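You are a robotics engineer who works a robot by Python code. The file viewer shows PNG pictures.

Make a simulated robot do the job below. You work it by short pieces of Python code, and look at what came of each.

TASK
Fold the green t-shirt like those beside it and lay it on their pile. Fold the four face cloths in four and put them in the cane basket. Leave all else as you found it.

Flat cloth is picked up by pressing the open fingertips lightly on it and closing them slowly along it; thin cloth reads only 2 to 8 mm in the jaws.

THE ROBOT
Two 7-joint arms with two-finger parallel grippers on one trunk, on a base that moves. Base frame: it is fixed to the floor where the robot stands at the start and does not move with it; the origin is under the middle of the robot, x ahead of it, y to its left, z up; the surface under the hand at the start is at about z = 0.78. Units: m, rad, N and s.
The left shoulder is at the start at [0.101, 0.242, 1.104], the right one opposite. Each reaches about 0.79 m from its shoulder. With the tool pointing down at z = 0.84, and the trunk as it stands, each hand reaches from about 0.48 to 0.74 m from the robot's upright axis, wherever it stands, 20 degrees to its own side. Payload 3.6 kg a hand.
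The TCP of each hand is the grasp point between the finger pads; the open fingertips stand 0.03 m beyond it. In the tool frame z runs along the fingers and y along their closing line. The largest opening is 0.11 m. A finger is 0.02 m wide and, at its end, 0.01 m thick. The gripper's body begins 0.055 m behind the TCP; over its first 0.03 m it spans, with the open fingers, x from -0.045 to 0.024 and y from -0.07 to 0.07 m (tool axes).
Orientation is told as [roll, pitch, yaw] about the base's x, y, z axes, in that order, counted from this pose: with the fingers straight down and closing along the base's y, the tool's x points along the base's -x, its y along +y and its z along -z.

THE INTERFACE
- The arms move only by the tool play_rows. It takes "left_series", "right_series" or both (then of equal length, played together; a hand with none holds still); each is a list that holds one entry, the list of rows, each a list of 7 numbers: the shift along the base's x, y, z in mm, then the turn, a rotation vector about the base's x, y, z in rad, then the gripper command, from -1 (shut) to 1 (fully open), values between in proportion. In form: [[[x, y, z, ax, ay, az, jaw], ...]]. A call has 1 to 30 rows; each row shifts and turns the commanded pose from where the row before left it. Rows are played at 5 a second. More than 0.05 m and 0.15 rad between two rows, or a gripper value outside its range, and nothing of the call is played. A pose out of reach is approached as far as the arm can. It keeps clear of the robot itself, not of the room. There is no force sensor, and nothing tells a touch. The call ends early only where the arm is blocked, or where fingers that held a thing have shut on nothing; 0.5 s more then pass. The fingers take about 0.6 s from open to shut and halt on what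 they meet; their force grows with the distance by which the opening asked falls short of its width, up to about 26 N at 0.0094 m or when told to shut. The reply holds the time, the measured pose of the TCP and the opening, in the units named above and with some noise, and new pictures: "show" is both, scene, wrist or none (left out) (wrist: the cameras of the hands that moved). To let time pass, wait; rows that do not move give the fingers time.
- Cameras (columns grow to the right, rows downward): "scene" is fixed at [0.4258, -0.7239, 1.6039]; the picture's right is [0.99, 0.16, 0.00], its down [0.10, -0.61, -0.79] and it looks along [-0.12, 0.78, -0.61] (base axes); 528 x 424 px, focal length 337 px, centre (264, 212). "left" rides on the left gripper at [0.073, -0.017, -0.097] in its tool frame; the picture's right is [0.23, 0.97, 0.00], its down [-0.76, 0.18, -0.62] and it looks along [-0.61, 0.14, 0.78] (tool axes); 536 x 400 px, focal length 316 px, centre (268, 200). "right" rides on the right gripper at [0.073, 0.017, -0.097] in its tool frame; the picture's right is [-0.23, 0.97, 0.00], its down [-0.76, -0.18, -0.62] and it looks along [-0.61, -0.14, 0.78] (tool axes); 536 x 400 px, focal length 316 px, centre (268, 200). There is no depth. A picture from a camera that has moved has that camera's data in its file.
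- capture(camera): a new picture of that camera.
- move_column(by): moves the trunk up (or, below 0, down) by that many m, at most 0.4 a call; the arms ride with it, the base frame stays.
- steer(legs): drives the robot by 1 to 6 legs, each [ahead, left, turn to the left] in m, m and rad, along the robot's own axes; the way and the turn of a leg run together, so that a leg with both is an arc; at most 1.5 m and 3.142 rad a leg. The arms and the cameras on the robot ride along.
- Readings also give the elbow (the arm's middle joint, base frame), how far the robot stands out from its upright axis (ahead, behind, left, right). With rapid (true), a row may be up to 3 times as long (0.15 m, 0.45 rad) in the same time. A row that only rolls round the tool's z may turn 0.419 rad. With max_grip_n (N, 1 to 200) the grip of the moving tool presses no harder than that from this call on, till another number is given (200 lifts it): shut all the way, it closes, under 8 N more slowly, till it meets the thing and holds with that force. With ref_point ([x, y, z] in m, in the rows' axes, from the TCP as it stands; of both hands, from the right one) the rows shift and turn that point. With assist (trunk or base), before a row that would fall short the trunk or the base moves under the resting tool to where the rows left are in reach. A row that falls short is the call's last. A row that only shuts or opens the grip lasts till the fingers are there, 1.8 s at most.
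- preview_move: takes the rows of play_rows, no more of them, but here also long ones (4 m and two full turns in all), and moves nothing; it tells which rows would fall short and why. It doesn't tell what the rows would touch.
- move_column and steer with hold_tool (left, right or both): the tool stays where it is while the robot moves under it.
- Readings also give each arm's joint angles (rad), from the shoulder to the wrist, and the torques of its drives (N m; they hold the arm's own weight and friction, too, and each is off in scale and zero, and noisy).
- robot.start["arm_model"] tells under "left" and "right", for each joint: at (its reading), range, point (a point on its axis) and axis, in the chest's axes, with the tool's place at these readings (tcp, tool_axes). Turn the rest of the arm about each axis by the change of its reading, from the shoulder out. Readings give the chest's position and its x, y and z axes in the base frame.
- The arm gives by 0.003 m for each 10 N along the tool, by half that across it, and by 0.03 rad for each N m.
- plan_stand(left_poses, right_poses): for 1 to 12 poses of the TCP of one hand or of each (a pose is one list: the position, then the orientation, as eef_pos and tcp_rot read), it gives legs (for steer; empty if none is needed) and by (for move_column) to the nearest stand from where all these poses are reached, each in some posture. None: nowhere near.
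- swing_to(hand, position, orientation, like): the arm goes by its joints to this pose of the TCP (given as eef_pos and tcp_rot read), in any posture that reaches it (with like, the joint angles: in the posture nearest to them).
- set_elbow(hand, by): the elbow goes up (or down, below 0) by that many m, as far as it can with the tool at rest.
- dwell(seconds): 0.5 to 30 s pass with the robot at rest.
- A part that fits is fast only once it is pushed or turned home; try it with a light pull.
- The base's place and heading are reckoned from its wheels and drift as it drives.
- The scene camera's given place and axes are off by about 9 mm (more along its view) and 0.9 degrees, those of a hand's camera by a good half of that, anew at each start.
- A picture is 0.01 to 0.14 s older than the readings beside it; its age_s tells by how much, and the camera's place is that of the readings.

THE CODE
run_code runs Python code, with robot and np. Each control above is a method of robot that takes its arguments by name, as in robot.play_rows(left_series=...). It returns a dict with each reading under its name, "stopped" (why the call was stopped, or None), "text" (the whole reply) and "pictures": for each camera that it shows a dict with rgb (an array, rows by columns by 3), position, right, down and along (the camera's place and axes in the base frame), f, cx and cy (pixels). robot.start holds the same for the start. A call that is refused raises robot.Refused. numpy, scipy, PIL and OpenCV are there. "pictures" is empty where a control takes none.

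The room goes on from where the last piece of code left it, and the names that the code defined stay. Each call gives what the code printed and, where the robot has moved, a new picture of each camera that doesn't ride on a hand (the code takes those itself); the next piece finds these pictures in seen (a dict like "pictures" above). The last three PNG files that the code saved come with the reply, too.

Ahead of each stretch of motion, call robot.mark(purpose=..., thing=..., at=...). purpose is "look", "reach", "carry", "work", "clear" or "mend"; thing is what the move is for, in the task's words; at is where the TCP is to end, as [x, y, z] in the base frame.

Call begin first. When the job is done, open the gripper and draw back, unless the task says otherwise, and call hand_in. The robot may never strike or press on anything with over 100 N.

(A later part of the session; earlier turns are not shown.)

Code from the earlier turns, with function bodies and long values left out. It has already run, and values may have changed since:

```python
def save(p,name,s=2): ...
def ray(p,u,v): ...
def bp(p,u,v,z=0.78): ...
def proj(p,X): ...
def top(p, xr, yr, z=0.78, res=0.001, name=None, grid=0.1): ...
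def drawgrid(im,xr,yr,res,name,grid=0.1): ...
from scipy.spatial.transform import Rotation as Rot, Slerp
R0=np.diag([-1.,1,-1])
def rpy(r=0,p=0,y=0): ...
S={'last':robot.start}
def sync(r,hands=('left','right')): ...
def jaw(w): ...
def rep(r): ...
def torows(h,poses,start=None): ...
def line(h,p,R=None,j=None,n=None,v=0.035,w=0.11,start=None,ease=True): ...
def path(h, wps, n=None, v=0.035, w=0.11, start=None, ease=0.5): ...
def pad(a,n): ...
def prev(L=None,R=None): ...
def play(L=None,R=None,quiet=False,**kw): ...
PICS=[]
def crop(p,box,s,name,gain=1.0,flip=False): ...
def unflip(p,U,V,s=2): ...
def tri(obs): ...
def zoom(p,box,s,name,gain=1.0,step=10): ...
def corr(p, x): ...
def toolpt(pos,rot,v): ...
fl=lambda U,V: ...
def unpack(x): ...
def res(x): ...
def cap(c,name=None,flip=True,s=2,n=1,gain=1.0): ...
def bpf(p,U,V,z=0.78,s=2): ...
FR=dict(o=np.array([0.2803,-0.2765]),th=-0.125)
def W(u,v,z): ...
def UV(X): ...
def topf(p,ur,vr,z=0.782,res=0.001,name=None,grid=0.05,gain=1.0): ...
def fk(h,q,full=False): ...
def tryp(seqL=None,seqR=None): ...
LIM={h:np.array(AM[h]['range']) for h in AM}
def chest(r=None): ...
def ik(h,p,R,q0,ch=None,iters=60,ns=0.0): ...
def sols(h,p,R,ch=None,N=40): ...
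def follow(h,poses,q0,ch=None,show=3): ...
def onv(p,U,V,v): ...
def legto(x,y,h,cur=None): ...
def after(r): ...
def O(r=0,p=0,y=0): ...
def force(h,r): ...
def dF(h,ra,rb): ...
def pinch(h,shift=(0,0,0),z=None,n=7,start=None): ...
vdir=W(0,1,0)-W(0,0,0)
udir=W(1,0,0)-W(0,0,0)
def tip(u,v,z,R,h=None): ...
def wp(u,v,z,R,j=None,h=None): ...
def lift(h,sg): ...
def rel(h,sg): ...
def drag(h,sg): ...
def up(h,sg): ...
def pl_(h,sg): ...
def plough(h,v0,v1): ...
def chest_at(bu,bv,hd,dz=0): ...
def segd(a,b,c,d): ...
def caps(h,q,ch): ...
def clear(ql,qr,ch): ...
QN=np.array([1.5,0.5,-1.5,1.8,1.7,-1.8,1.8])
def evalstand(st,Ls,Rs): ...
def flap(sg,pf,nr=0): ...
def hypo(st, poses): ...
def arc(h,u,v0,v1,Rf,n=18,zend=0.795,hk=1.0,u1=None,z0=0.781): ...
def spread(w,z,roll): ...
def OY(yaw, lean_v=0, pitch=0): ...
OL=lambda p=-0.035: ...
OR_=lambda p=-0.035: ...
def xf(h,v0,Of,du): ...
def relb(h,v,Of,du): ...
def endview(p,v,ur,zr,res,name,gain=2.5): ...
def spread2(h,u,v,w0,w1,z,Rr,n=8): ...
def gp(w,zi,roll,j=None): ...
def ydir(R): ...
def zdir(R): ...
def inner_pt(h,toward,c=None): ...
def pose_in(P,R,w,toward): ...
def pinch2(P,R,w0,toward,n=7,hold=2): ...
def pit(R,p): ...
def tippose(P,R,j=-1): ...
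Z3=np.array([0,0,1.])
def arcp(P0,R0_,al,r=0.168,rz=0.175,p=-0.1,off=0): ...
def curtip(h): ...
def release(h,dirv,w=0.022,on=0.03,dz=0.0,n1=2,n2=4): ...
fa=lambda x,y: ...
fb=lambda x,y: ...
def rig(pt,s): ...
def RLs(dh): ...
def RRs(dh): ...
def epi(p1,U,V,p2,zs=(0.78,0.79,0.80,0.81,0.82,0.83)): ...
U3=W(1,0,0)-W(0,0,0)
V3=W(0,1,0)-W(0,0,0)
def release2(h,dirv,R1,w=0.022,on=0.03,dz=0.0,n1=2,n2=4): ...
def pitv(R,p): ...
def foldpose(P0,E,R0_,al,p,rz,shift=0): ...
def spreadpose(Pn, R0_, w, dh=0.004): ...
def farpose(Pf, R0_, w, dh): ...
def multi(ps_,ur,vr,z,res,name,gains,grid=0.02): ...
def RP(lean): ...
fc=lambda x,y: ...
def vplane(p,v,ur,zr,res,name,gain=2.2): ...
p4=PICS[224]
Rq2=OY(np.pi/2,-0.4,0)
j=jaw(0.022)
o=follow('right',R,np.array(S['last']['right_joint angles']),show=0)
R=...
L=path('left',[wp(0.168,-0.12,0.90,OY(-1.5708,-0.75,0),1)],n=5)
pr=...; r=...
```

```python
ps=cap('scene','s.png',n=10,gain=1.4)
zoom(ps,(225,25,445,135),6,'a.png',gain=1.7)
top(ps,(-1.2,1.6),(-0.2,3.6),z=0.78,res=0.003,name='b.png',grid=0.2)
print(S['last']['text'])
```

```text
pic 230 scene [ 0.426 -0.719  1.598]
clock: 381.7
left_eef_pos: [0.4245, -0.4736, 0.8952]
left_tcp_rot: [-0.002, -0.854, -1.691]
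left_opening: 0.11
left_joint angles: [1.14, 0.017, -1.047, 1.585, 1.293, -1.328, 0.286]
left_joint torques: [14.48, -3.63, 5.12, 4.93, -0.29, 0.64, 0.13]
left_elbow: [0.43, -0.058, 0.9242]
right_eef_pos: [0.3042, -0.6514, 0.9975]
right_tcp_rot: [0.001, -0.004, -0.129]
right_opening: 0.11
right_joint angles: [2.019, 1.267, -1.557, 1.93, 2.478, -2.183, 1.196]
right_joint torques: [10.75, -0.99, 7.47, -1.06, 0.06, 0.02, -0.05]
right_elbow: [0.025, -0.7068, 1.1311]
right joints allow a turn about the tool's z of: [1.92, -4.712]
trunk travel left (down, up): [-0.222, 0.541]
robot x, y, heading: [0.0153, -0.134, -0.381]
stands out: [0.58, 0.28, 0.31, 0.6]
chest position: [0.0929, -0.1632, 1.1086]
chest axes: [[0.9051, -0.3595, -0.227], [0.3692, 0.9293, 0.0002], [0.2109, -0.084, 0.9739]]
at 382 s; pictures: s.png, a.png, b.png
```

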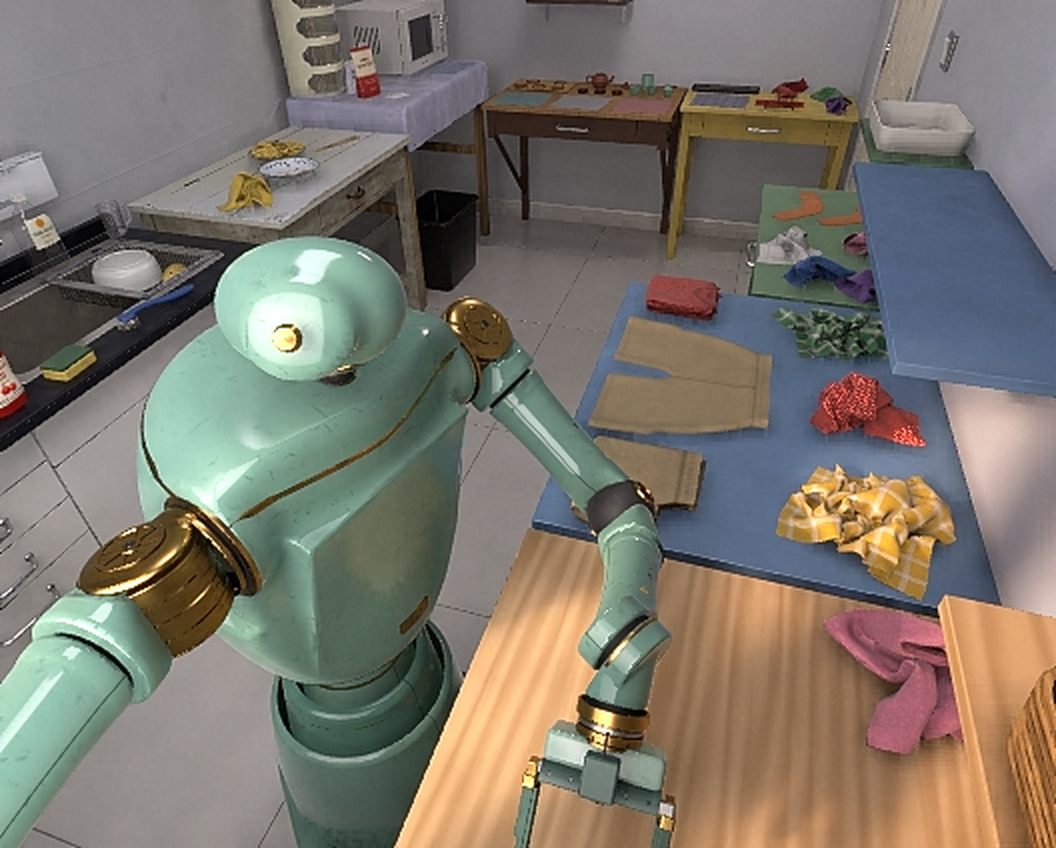

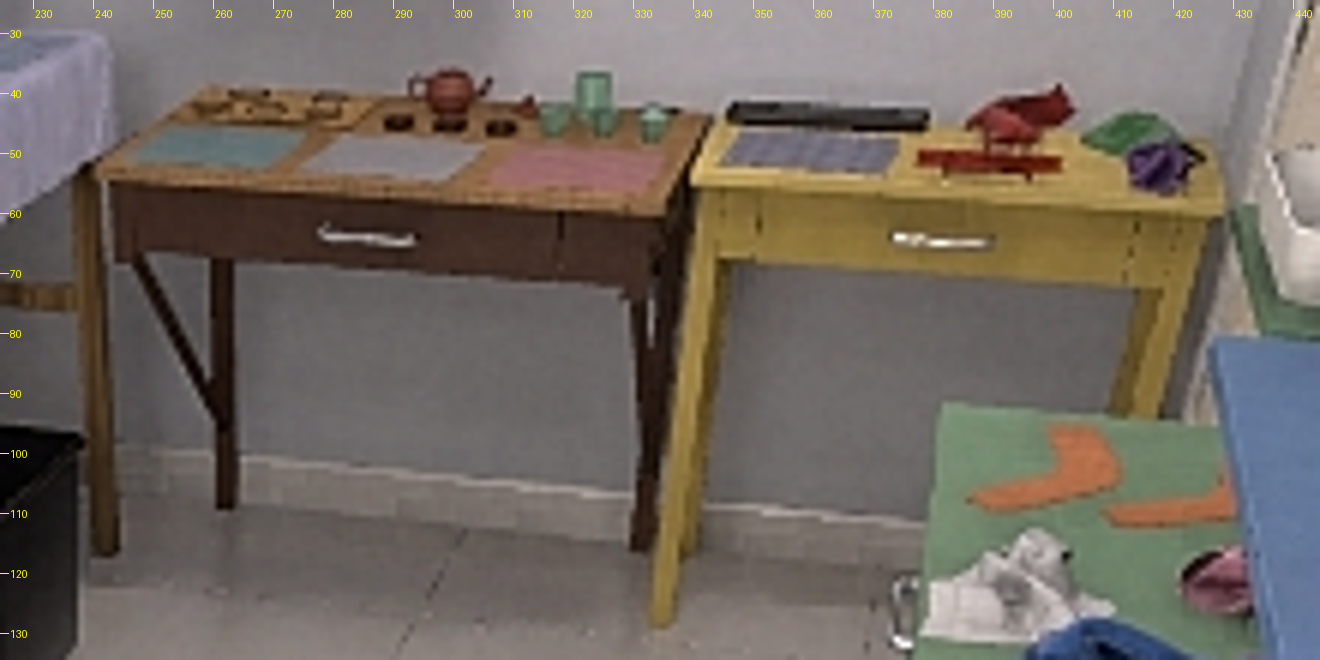

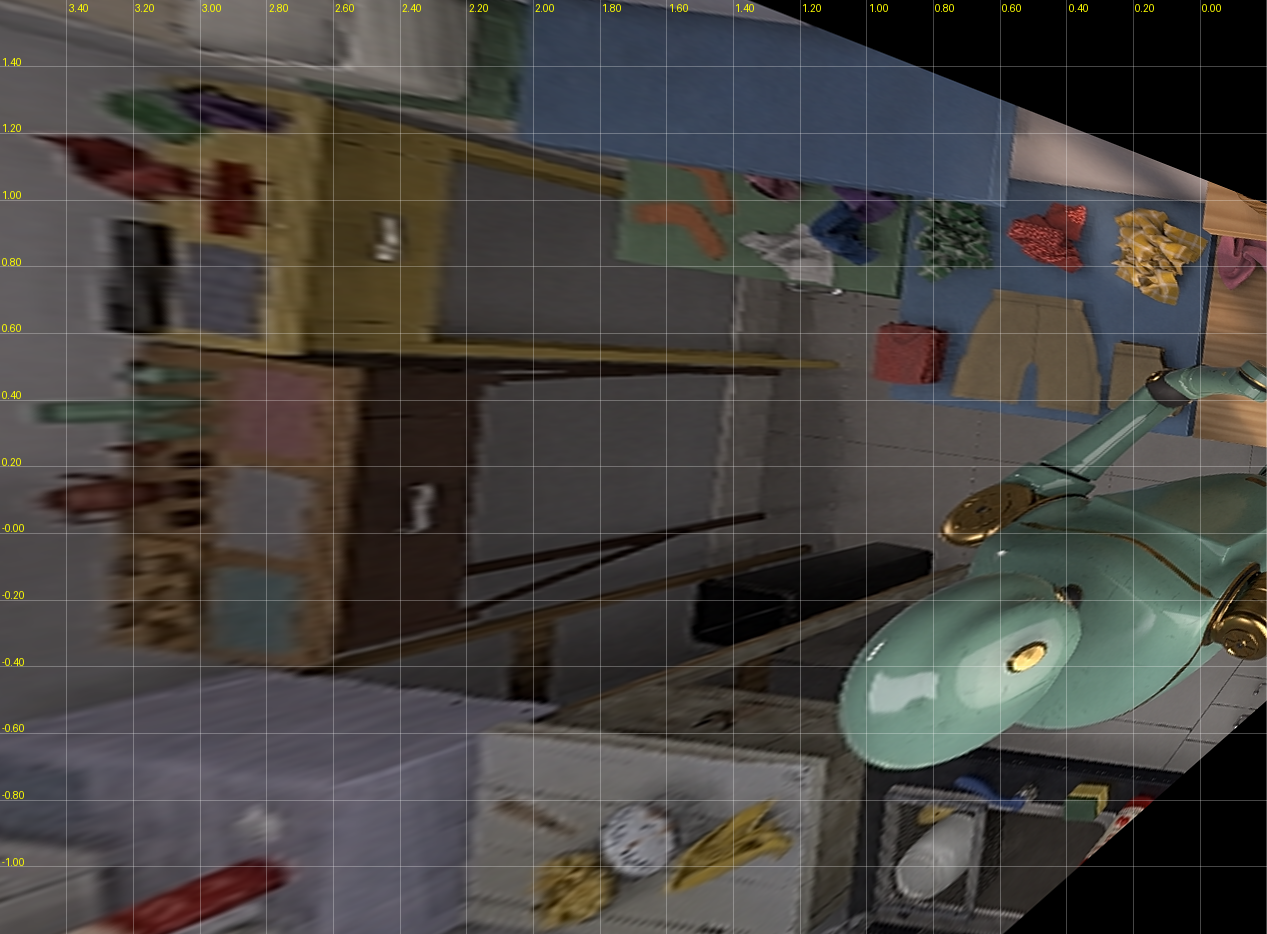

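```python
zoom(ps,(180,60,400,200),6,'a.png',gain=2.0)
for nm,U,V in [('yellow FL foot',335.5,129),('yellow RL foot',339.5,117),('brown RL foot',262.5,109.5),('brown RR foot',331.5,116.5),('purple foot',242.5,117.5),('bin fr',227,145),('bin rr',238,131),('white leg',210,153),('wall',300,111)]:
    print(nm,UV(bp(ps,U,V,0)).round(3))
for z in (0.74,0.78,0.82):
  print(z)
  for nm,U,V in [('brown FL',240.5,53),('brown FR',335,58.5),('brown RL',258.5,39),('brown RR',343,43.5),('yel FL',340,53.5),('yel FR',428.5,58),('teal',261,48.7),('grey',290,51),('pink',321,52.5),('plaid',359.5,49.5),('green tbl FL',382,92),('white tbl',204,68),('blue FL',316,141)]:
    print('  ',nm,UV(bp(ps,U,V,z)).round(3))
```

```text
yellow FL foot [-0.075  3.107  0.   ]
yellow RL foot [-0.074  3.447  0.   ]
brown RL foot [-1.01   3.418  0.   ]
brown RR foot [-0.166  3.436  0.   ]
purple foot [-1.164  3.121  0.   ]
bin fr [-1.08   2.427  0.   ]
bin rr [-1.087  2.764  0.   ]
white leg [-1.177  2.225  0.   ]
wall [-0.557  3.498 -0.   ]
0.74
   brown FL [-1.097  2.984  0.74 ]
   brown FR [-0.16   3.023  0.74 ]
   brown RL [-1.115  3.633  0.74 ]
   brown RR [-0.158  3.655  0.74 ]
   yel FL [-0.137  3.221  0.74 ]
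   yel FR [0.684 3.27  0.74 ]
   teal [-0.951  3.205  0.74 ]
   grey [-0.637  3.19   0.74 ]
   pink [-0.324  3.211  0.74 ]
   plaid [0.035 3.433 0.74 ]
   green tbl FL [0.294 2.196 0.74 ]
   white tbl [-1.23   2.409  0.74 ]
   blue FL [-0.03   1.289  0.74 ]
0.78
   brown FL [-1.037  2.825  0.78 ]
   brown FR [-0.143  2.863  0.78 ]
   brown RL [-1.054  3.444  0.78 ]
   brown RR [-0.142  3.465  0.78 ]
   yel FL [-0.121  3.051  0.78 ]
   yel FR [0.661 3.098 0.78 ]
   teal [-0.898  3.036  0.78 ]
   grey [-0.598  3.022  0.78 ]
   pink [-0.3    3.042  0.78 ]
   plaid [0.042 3.253 0.78 ]
   green tbl FL [0.29  2.074 0.78 ]
   white tbl [-1.163  2.277  0.78 ]
   blue FL [-0.02   1.209  0.78 ]
0.82
   brown FL [-0.976  2.666  0.82 ]
   brown FR [-0.126  2.702  0.82 ]
   brown RL [-0.993  3.255  0.82 ]
   brown RR [-0.125  3.275  0.82 ]
   yel FL [-0.106  2.881  0.82 ]
   yel FR [0.639 2.925 0.82 ]
   teal [-0.844  2.867  0.82 ]
   grey [-0.559  2.853  0.82 ]
   pink [-0.275  2.873  0.82 ]
   plaid [0.05  3.074 0.82 ]
   green tbl FL [0.285 1.952 0.82 ]
   white tbl [-1.097  2.145  0.82 ]
   blue FL [-0.009  1.13   0.82 ]
at 382 s; pictures: a.png
```

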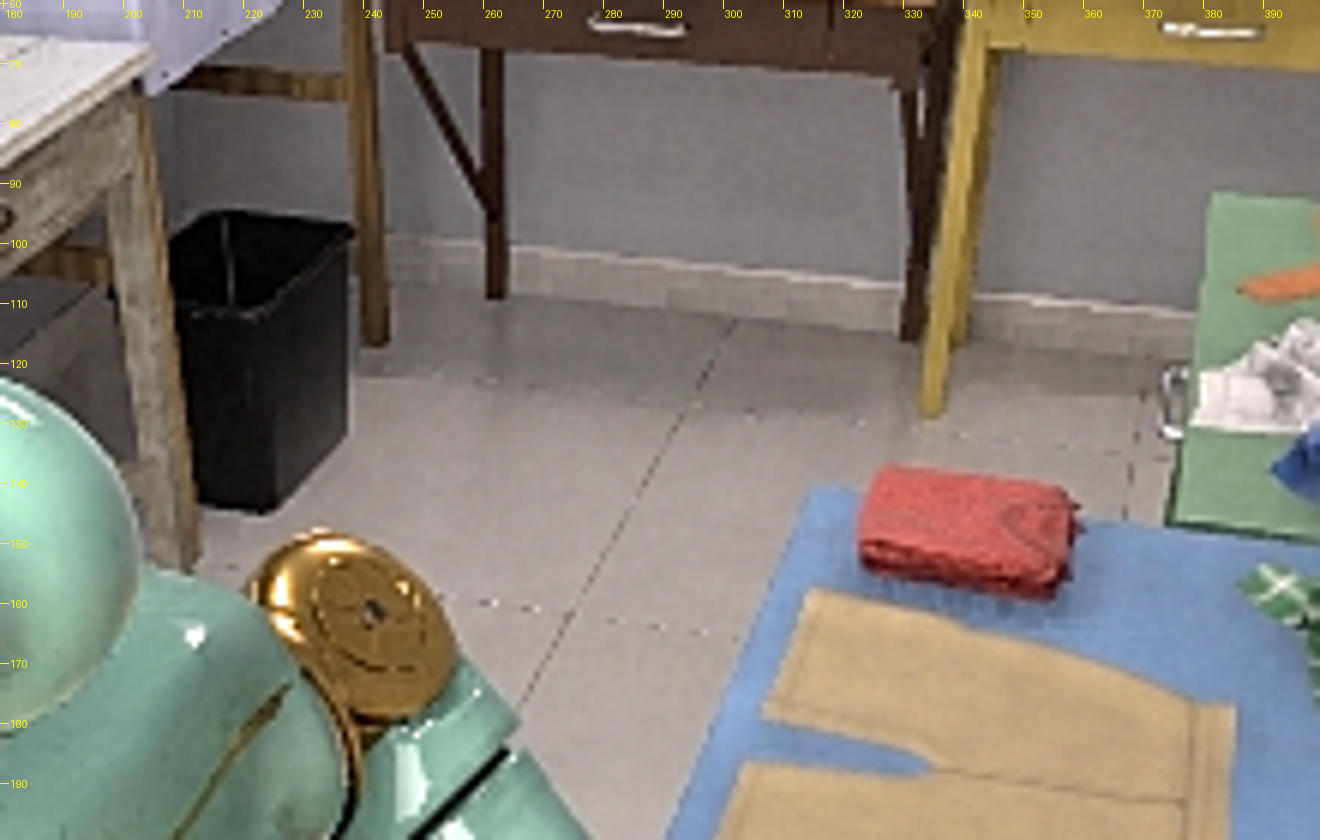

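```python
FR1=dict(o=list(FR['o']),th=FR['th'])
print('counter edge',UV(bp(ps,100,161,0.88)).round(3),'purple corner',[UV(bp(ps,243,31,z)).round(2) for z in (0.9,0.95,1.0)],[UV(bp(ps,204,58,z)).round(2) for z in (0.9,0.95,1.0)])
def rel(ahead,left,z,yaw=0,lean=0,pitch=0,j=None):
    x,y,h=S['last']['robot x, y, heading']; Rz=Rot.from_euler('z',h)
    R_=Rz*Rot.from_euler('y',pitch)*Rot.from_euler('x',lean)*Rot.from_euler('z',yaw)
    return (Rz.apply([ahead,left,z])+[x,y,0]-0.03*zdir(R_),R_,j)
L=path('left',[rel(0.50,0.19,1.0,-0.9,-0.05,0,1)],n=14)
R=path('right',[rel(0.50,-0.19,1.0,0.9,0.05,0,1)],n=14)
r=prev(L,R)
cur=S['last']['robot x, y, heading']; legs=[]
for u,v,h in [(-0.5,0.10,0.7),(-0.56,0.5,np.pi/2),(-0.57,1.45,np.pi/2),(-0.58,2.38,np.pi/2)]:
    t=(*W(u,v,0)[:2],FR['th']+h); legs.append(legto(*t,cur=cur)); cur=t
print(np.round(legs,3))
```

```text
counter edge [-0.841  0.573  0.88 ] purple corner [array([-1.14,  3.19,  0.9 ]), array([-1.04,  2.93,  0.95]), array([-0.94,  2.67,  1.  ])] [array([-1.08,  2.13,  0.9 ]), array([-0.99,  1.95,  0.95]), array([-0.9 ,  1.76,  1.  ])]
every row is in reach
[[-0.224  0.042  0.956]
 [ 0.348  0.23   0.871]
 [ 0.95   0.01   0.   ]
 [ 0.93   0.01   0.   ]]
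at 382 s; pictures: scene
```

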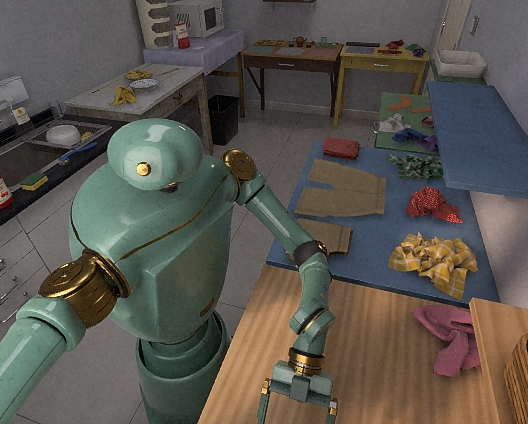

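```python
p0=PICS[202]
zoom(p0,(0,100,180,424),4,'a.png',gain=1.8,step=20)
zoom(ps,(0,100,180,424),4,'b.png',gain=1.8,step=20)
for z in (0.78,0.82,0.86,0.90):
    print(z,[UV(bp(ps,U,V,z)).round(3).tolist() for U,V in [(0,217),(60,178),(110,146)]])
```

```text
0.78 [[-1.076, 0.239, 0.78], [-1.06, 0.532, 0.78], [-1.037, 0.857, 0.78]]
0.82 [[-1.014, 0.207, 0.82], [-0.998, 0.485, 0.82], [-0.977, 0.794, 0.82]]
0.86 [[-0.951, 0.174, 0.86], [-0.936, 0.439, 0.86], [-0.916, 0.732, 0.86]]
0.9 [[-0.889, 0.142, 0.9], [-0.875, 0.392, 0.9], [-0.856, 0.669, 0.9]]
at 382 s; pictures: a.png, b.png
```

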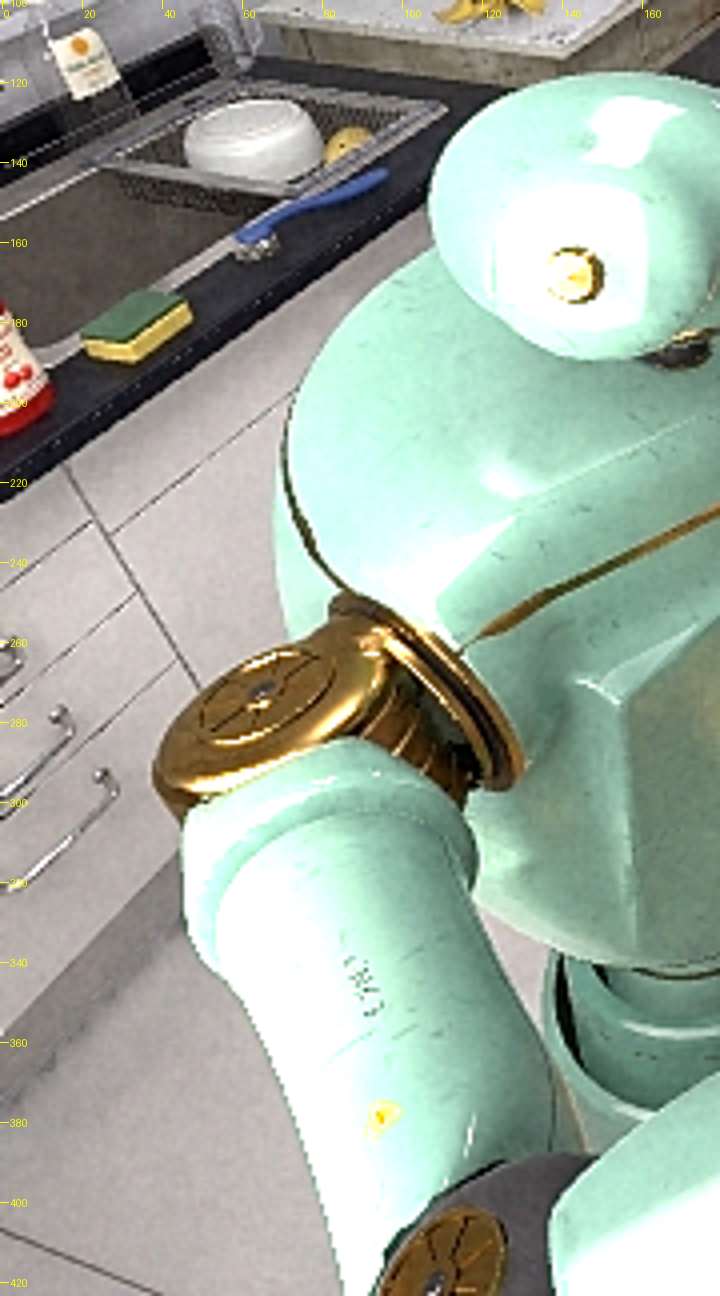

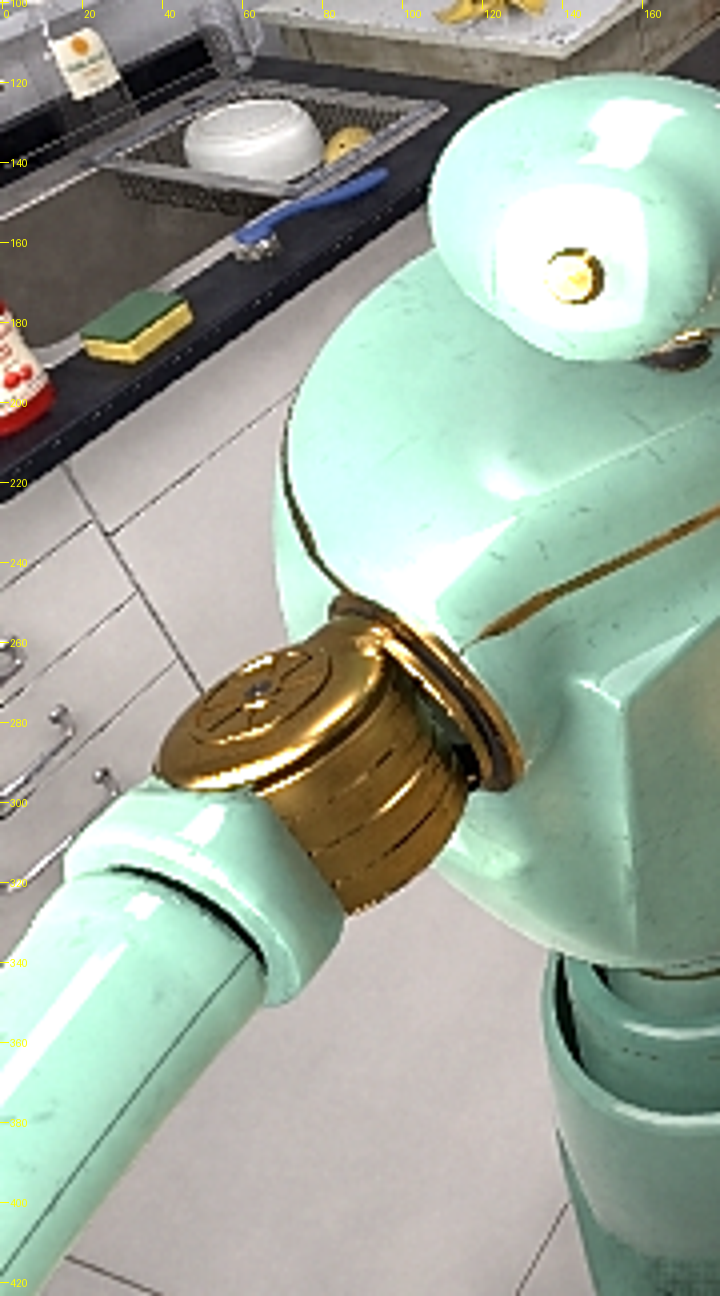

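```python
print([UV(bp(p0,U,V,0)).round(3).tolist() for U,V in [(0,376),(46,333)]])
for z in (0.08,0.1,0.15): print([UV(bp(p0,U,V,z)).round(3).tolist() for U,V in [(0,358),(45,313)]])
```

```text
[[-1.238, -0.061, 0.0], [-1.203, 0.185, 0.0]]
[[-1.24, -0.013, 0.08], [-1.229, 0.248, 0.08]]
[[-1.221, -0.019, 0.1], [-1.211, 0.239, 0.1]]
[[-1.174, -0.032, 0.15], [-1.163, 0.217, 0.15]]
at 382 s; pictures: none, as the robot has not moved
```

```python
robot.mark(purpose='reach',thing='face cloths',at=list(map(float,W(-0.58,2.9,1.03))))
r=play(L,R)
r=robot.steer(legs=legs); after(r)
cap('left'); pl=cap('left','l.png',n=4,gain=1.3); pr=cap('right','r.png',n=4,gain=1.3)
print(r['stands out'], UV(r['robot x, y, heading'][:2]))
```

```text
t=385.0 stopped: None
  left [ 0.5507 -0.1423  1.0301] [-0.03  -0.04  -1.281] open 0.11 cmd-meas [-0.   0.1 -0.1] elbow [0.5001, 0.1391, 1.135]
  right [ 0.4095 -0.4969  1.0301] [ 0.03  -0.035  0.52 ] open 0.11 cmd-meas [-1.3 -0.8 -0.1] elbow [0.1729, -0.6641, 1.157]
  base [0.0153, -0.134, -0.381] chest [0.0931, -0.1631, 1.109]
t=420.1 stopped: None
  left [-0.282   2.6758  1.03  ] [-0.03  -0.04   0.611] open 0.11 cmd-meas [0. 0. 0.] elbow [-0.5318, 2.539, 1.1349]
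  right [0.0989 2.6533 1.0299] [ 0.033 -0.04   2.412] open 0.11 cmd-meas [0. 0. 0.] elbow [0.333, 2.4809, 1.1559]
  base [-0.1208, 2.1666, 1.514] chest [-0.1181, 2.2483, 1.1089]
pic 231 left [-0.336  2.624  1.126]
pic 232 left [-0.336  2.624  1.126]
pic 233 right [0.141 2.597 1.12 ]
[0.56, 0.32, 0.5, 0.5] [-0.7026  2.374 ]
at 420 s; pictures: scene, l.png, r.png
```

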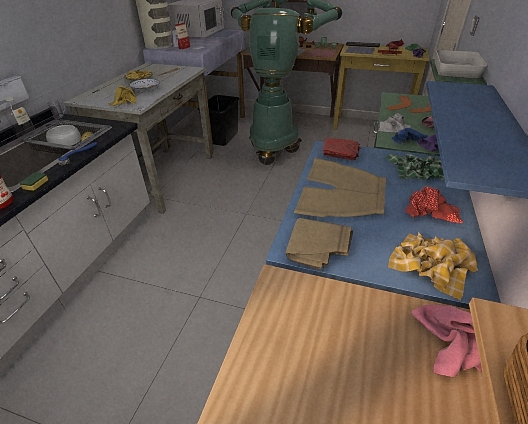

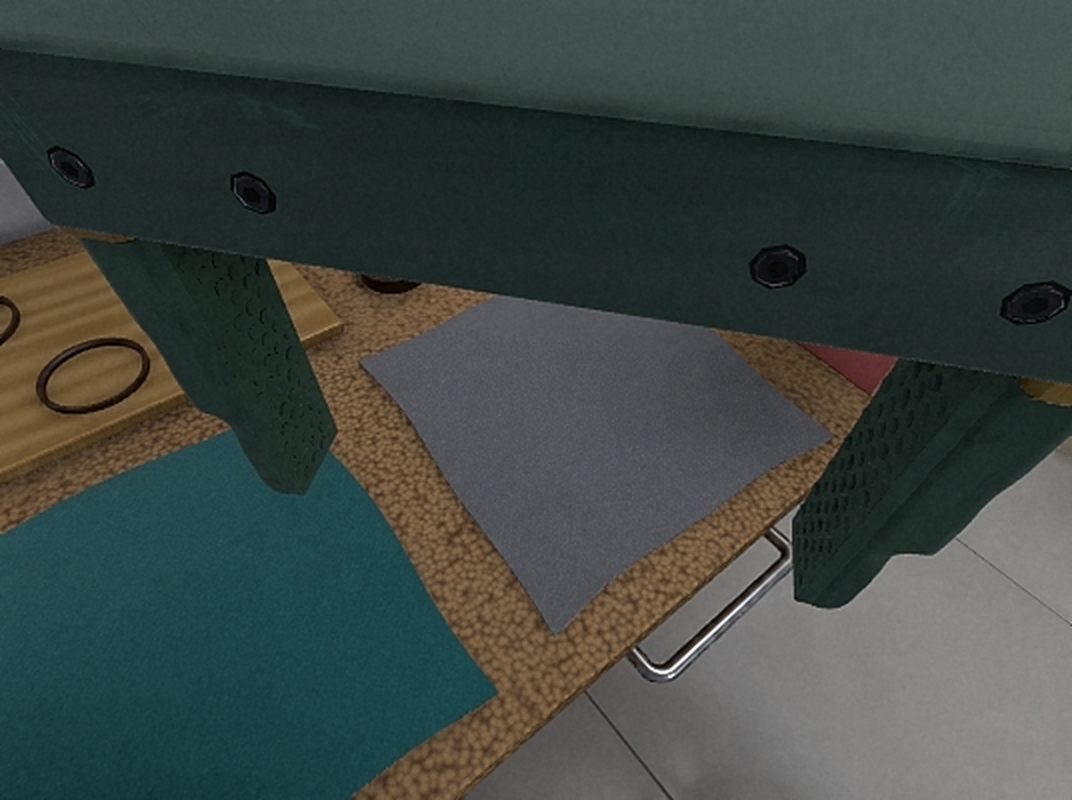

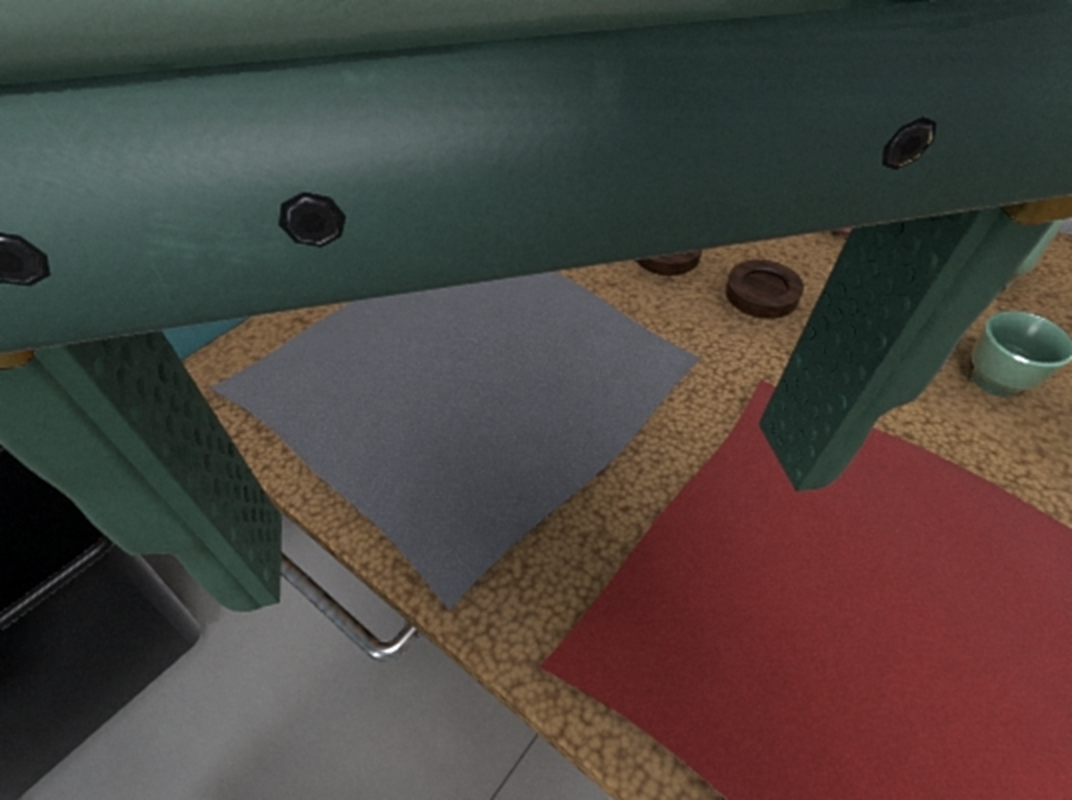

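```python
pl=cap('left',n=8); pr=cap('right',n=8)
P={}
for nm,a_,b_ in [('NL',(558,634),(213,388)),('NR',(832,436),(449,609)),('redNL',(872,396),(542,666)),('tealNR',(498,692),(181,360))]:
    X,e=tri([(pl,*fl(*a_)),(pr,*fl(*b_))]); P[nm]=X; print(nm,X.round(4),e)
zt=0.78
e=[bpf(pl,455,800,zt),bpf(pl,770,528,zt),bpf(pr,285,512,zt),bpf(pr,607,797,zt)]
print(np.round(e,3))
```

```text
pic 234 left [-0.336  2.624  1.126]
pic 235 right [0.141 2.597 1.12 ]
NL [-0.2336  2.7024  0.7907] [array([0.7, 0.9]), array([ 0.6, -0.6])]
NR [0.0101 2.677  0.7815] [array([-0.4, -0.4]), array([-0.4,  0.6])]
redNL [0.0698 2.6795 0.7801] [array([0.5, 0.5]), array([ 0.6, -0.8])]
tealNR [-0.2763  2.7034  0.7922] [array([2.2, 3.4]), array([ 2. , -1.8])]
[[-0.32   2.679  0.78 ]
 [-0.085  2.664  0.78 ]
 [-0.117  2.666  0.78 ]
 [ 0.128  2.649  0.78 ]]
at 420 s; pictures: none, as the robot has not moved
```

```python
FR2=dict(o=[-0.087,2.664],th=1.504)
def setFR(F):
    global U3,V3,udir,vdir
    FR['o']=list(F['o']); FR['th']=F['th']; U3=W(1,0,0)-W(0,0,0); V3=W(0,1,0)-W(0,0,0); udir=U3; vdir=V3
setFR(FR2)
print('base',UV(S['last']['robot x, y, heading'][:2]))
a_=topf(pl,(-0.1,0.55),(-0.5,0.5),z=0.784,res=0.0008,name='a.png',grid=0.05,gain=1.7)
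b_=topf(pr,(-0.1,0.55),(-0.5,0.5),z=0.784,res=0.0008,name='b.png',grid=0.05,gain=1.5)
ps=cap('scene',n=4); zoom(ps,(200,0,440,180),5,'c.png',gain=1.8)
```

```text
base [-0.4985  0.0005]
pic 236 scene [ 0.426 -0.719  1.598]
at 420 s; pictures: a.png, b.png, c.png
```

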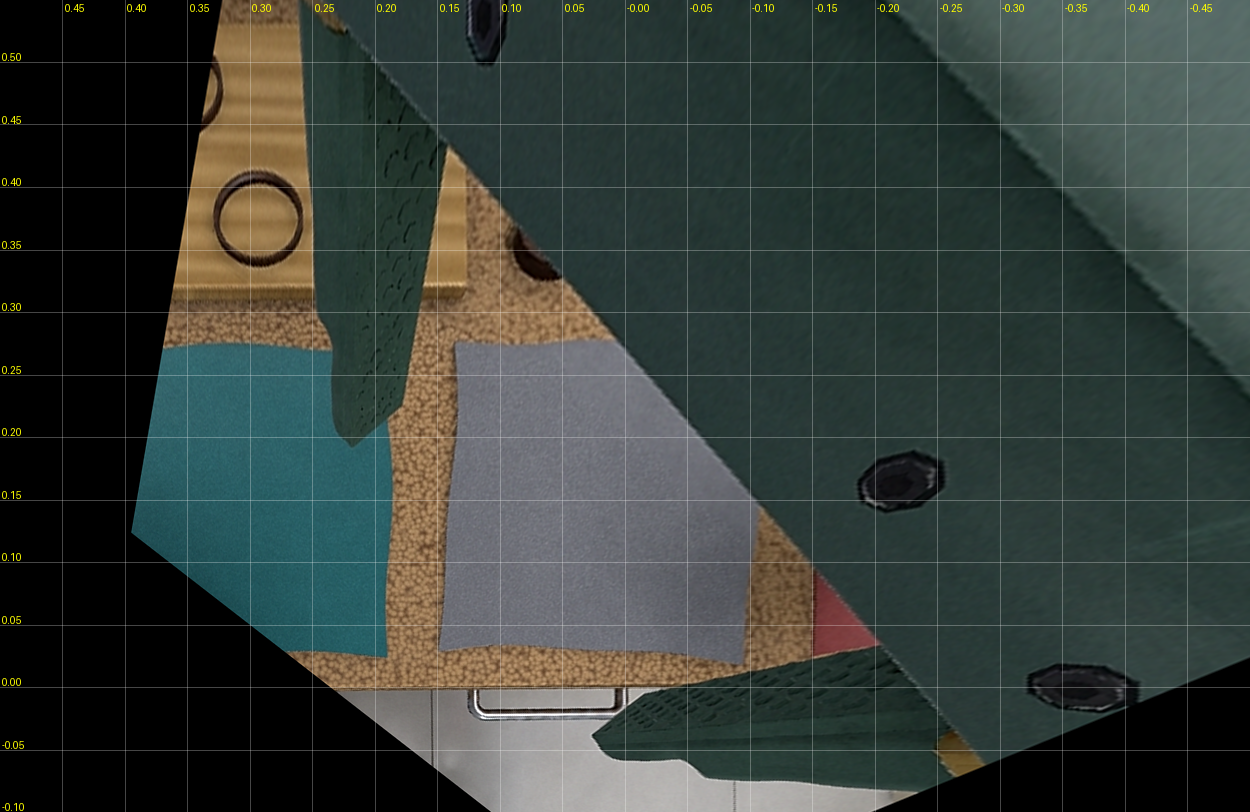

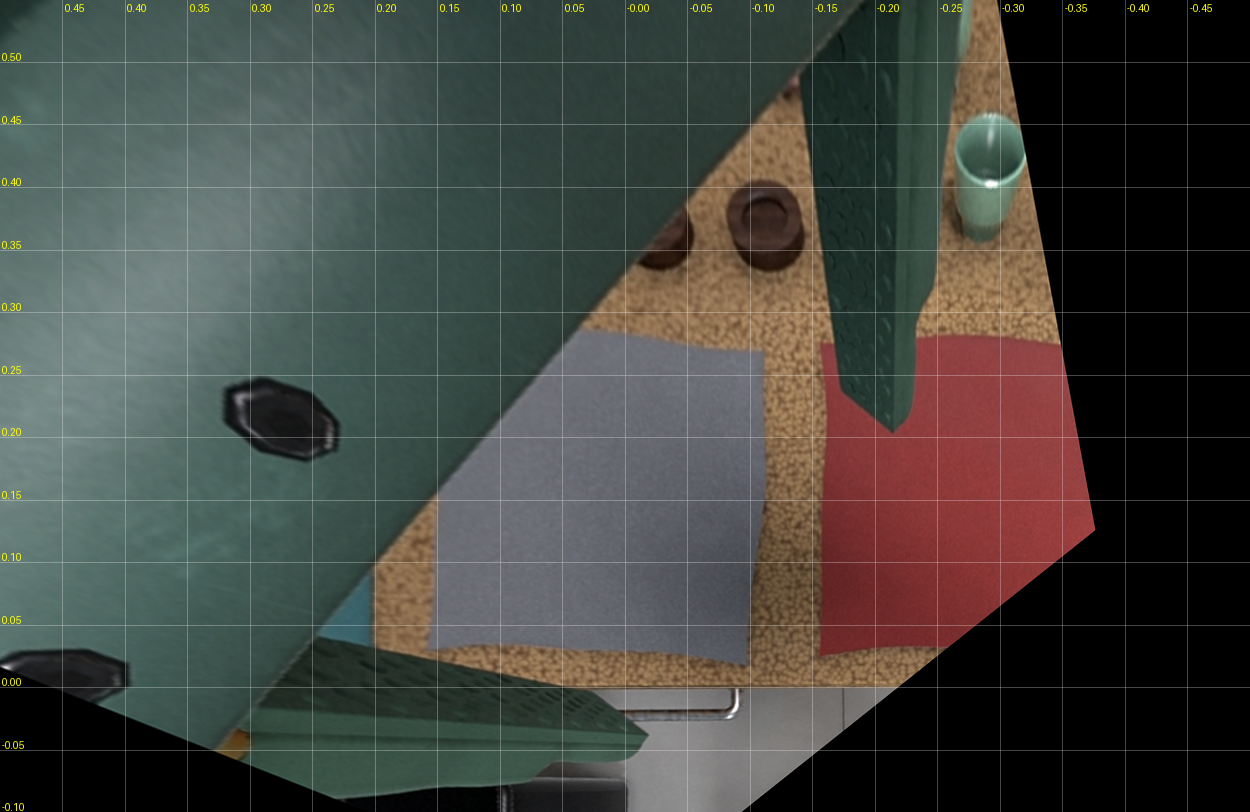

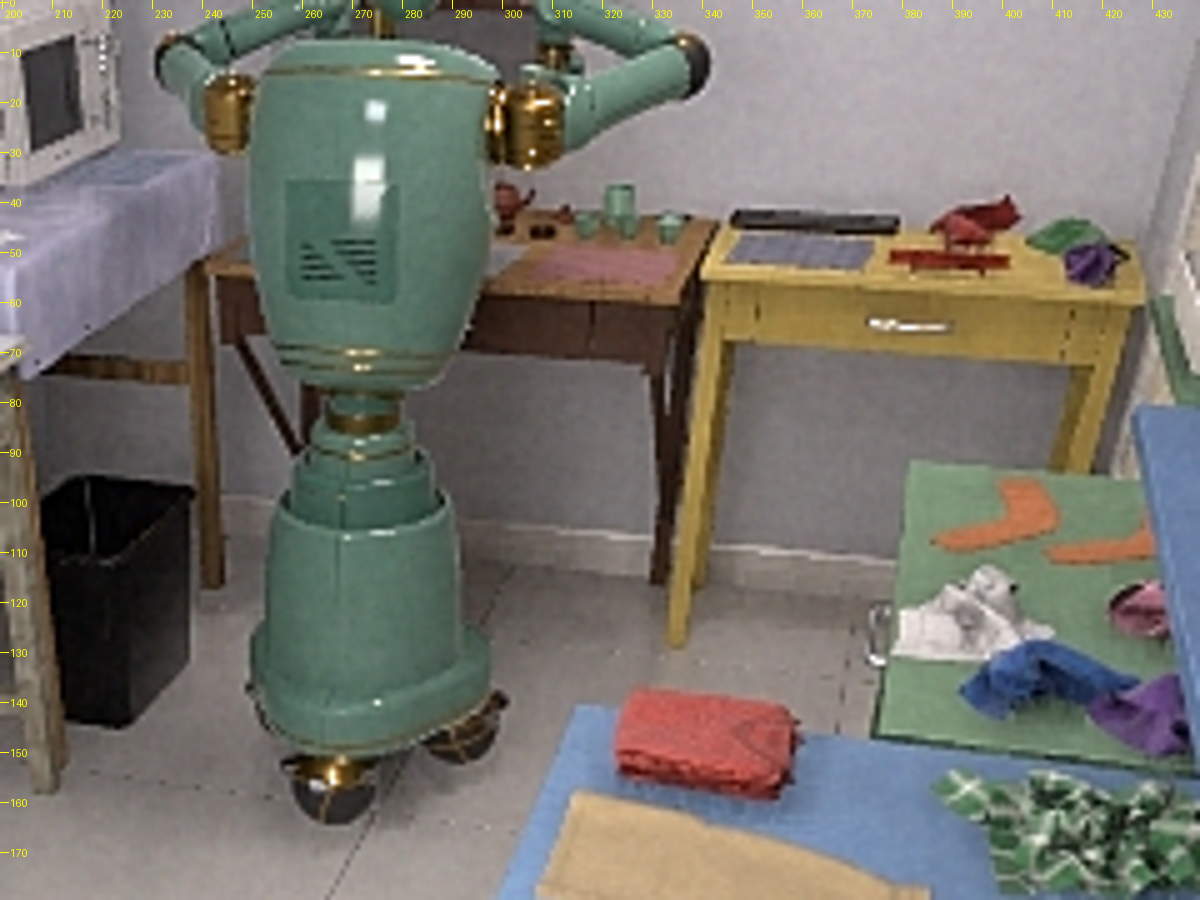

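```python
print(QN, LIM['left'].round(2).tolist())
def firstfold(FLc,FRc,NLc,NRc,z=0.784,pl_=-0.6,ins=0.018,tail=0.03,n=10):
    FLc,FRc,NLc,NRc=[np.array(x,float) for x in (FLc,FRc,NLc,NRc)]
    a=(FLc+FRc-NLc-NRc); a/=np.linalg.norm(a); b=np.array([-a[1],a[0]]); an=np.arctan2(a[1],a[0])
    Bv=W(*b,0)-W(0,0,0); out=[]
    for F,N,sg in ((FLc,NLc,1),(FRc,NRc,-1)):
        P0=W(*(F-a*tail-b*ins*sg),z); E=W(*(N+a*tail-b*ins*sg),z+0.008); R_=OY(-sg*np.pi/2+an,0,0); seq=[]
        r_=np.linalg.norm(E-P0)/2
        for i in range(n+1):
            al=np.pi*i/n; f=(1-np.cos(al))/2
            seq.append(tippose(P0+(E-P0)*f+Z3*r_*0.9*np.sin(al),Rot.from_rotvec(Bv*pl_*i/n)*R_))
        out.append(seq)
    return out
def evalst(st,Ls,Rs,dz):
    ch=chest_at(*st,dz); ql=QN.copy(); qr=QN.copy(); w=[0,9]; els=[]
    for a_,b_ in zip(Ls,Rs):
        ql,el,El=ik('left',a_[0],a_[1],ql,ch,ns=0.003,iters=40); qr,er,Er=ik('right',b_[0],b_[1],qr,ch,ns=0.003,iters=40)
        m=min(np.minimum(ql-LIM['left'][:,0],LIM['left'][:,1]-ql).min(),np.minimum(qr-LIM['right'][:,0],LIM['right'][:,1]-qr).min())
        w=[max(w[0],el,er),min(w[1],m)]; els.append(UV(El))
    els=np.array(els)
    return np.round(w,3),els[:,1].max().round(2),els[:,2].min().round(2)
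G=firstfold((0.277,0.136),(0.269,-0.111),(0.029,0.152),(0.018,-0.096))
T=firstfold((0.272,0.44),(0.272,0.19),(0.025,0.445),(0.025,0.193))
for dz in (0,0.06,0.12,0.18):
    for bu in (-0.36,-0.39,-0.42):
        print('grey',dz,bu,evalst((bu,0.02,-0.03),*G,dz))
for dz in (0.06,0.12):
    for st in [(-0.34,0.12,0.15),(-0.34,0.12,0.3),(-0.37,0.12,0.15),(-0.32,0.06,0.3),(-0.34,0.12,0.0)]:
        print('teal',dz,st,evalst(st,*T,dz))
```

```text
[ 1.5  0.5 -1.5  1.8  1.7 -1.8  1.8] [[-1.15, 2.97], [-0.4, 2.57], [-2.57, 2.57], [0.03, 2.51], [-2.86, 2.86], [-2.86, 2.86], [-3.0, 3.0]]
grey 0 -0.36 (array([0.  , 0.03]), np.float64(0.42), np.float64(0.98))
grey 0 -0.39 (array([0.  , 0.12]), np.float64(0.43), np.float64(0.98))
grey 0 -0.42 (array([0.   , 0.213]), np.float64(0.43), np.float64(0.98))
grey 0.06 -0.36 (array([0.   , 0.137]), np.float64(0.43), np.float64(0.99))
grey 0.06 -0.39 (array([0.  , 0.22]), np.float64(0.43), np.float64(1.0))
grey 0.06 -0.42 (array([0.   , 0.311]), np.float64(0.43), np.float64(1.0))
grey 0.12 -0.36 (array([0.   , 0.274]), np.float64(0.43), np.float64(1.02))
grey 0.12 -0.39 (array([0.   , 0.358]), np.float64(0.42), np.float64(1.02))
grey 0.12 -0.42 (array([1.191, 0.   ]), np.float64(0.41), np.float64(0.96))
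grey 0.18 -0.36 (array([0.  , 0.43]), np.float64(0.42), np.float64(1.06))
grey 0.18 -0.39 (array([1.259, 0.   ]), np.float64(0.42), np.float64(1.13))
grey 0.18 -0.42 (array([0.039, 0.3  ]), np.float64(0.41), np.float64(1.05))
teal 0.06 (-0.34, 0.12, 0.15) (array([0.   , 0.119]), np.float64(0.66), np.float64(1.05))
teal 0.06 (-0.34, 0.12, 0.3) (array([0.   , 0.235]), np.float64(0.65), np.float64(1.01))
teal 0.06 (-0.37, 0.12, 0.15) (array([0.   , 0.212]), np.float64(0.66), np.float64(1.04))
teal 0.06 (-0.32, 0.06, 0.3) (array([0.   , 0.231]), np.float64(0.61), np.float64(1.04))
teal 0.06 (-0.34, 0.12, 0.0) (array([0.011, 0.   ]), np.float64(0.67), np.float64(1.05))
teal 0.12 (-0.34, 0.12, 0.15) (array([0.   , 0.262]), np.float64(0.65), np.float64(1.08))
teal 0.12 (-0.34, 0.12, 0.3) (array([0.   , 0.373]), np.float64(0.64), np.float64(1.05))
teal 0.12 (-0.37, 0.12, 0.15) (array([0.004, 0.144]), np.float64(0.65), np.float64(1.07))
teal 0.12 (-0.32, 0.06, 0.3) (array([0.   , 0.368]), np.float64(0.6), np.float64(1.07))
teal 0.12 (-0.34, 0.12, 0.0) (array([1.135, 0.   ]), np.float64(0.66), np.float64(1.09))
at 420 s; pictures: none, as the robot has not moved
```

```python
setFR(FR1)
for nm,U,V in [('carton',184,48),('mw front L',205,37),('mw front R',222,29),('white thing',198,47)]: print(nm,UV(bp(PICS[230],U,V,0.90)).round(2))
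setFR(FR2)
robot.mark(purpose='reach',thing='grey face cloth',at=list(map(float,W(0.255,-0.092,0.815))))
r=robot.move_column(by=0.08); after(r)
r=robot.steer(legs=[legto(*W(-0.38,0.02,0)[:2],FR['th']-0.02)]); after(r)
print(r['chest axes'],UV(r['robot x, y, heading'][:2]))
an=-0.045
RL=OY(-np.pi/2+an,0,0); RR=OY(np.pi/2+an,0,0)
L=path('left',[wp(0.25,0.125,0.87,RL,jaw(0.06))],n=10); R=path('right',[wp(0.245,-0.10,0.87,RR,jaw(0.06))],n=10)
r=prev(L,R)
if 'every row' in r['text']:
    r=play(L,R)
    pl=cap('left','l.png',n=5,gain=1.5); pr=cap('right','r.png',n=5,gain=1.5)
```

```text
carton [-1.38  2.38  0.9 ]
mw front L [-1.39  2.83  0.9 ]
mw front R [-1.38  3.23  0.9 ]
white thing [-1.28  2.45  0.9 ]
t=421.7 stopped: None
  left [-0.2824  2.6767  1.1087] [-0.032 -0.035  0.611] open 0.11 cmd-meas [0. 0. 0.] elbow [-0.524, 2.508, 1.261]
  right [0.099  2.6542 1.1082] [ 0.038 -0.037  2.412] open 0.11 cmd-meas [0. 0. 0.] elbow [0.319, 2.4559, 1.2631]
  base [-0.1208, 2.1666, 1.514] chest [-0.1198, 2.2199, 1.1896]
t=424.2 stopped: None
  left [-0.2789  2.7988  1.11  ] [-0.032 -0.037  0.583] open 0.11 cmd-meas [0. 0. 0.] elbow [-0.5261, 2.638, 1.2621]
  right [0.1013 2.7655 1.1097] [ 0.036 -0.038  2.383] open 0.11 cmd-meas [0. 0. 0.] elbow [0.315, 2.5619, 1.2639]
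  base [-0.1325, 2.2846, 1.49] chest [-0.1301, 2.3375, 1.1898]
[[0.0846, 0.9857, -0.1455], [-0.9963, 0.0855, -0.0001], [0.0123, 0.145, 0.9894]] [-0.3816  0.0201]
every row is in reach
t=427.0 stopped: None
  left [-0.1944  2.9214  0.8997] [ 0.     0.    -0.112] open 0.06 cmd-meas [-0.6  0.4  0.3] elbow [-0.358, 2.6829, 1.124]
  right [0.0297 2.9012 0.8998] [ 0.003 -0.002  3.029] open 0.06 cmd-meas [-0.6  0.6  0.2] elbow [0.151, 2.6399, 1.1261]
  base [-0.1325, 2.2846, 1.49] chest [-0.1299, 2.3374, 1.1899]
pic 237 left [-0.266  2.915  0.999]
pic 238 right [0.093 2.877 0.992]
at 427 s; pictures: scene, l.png, r.png
```

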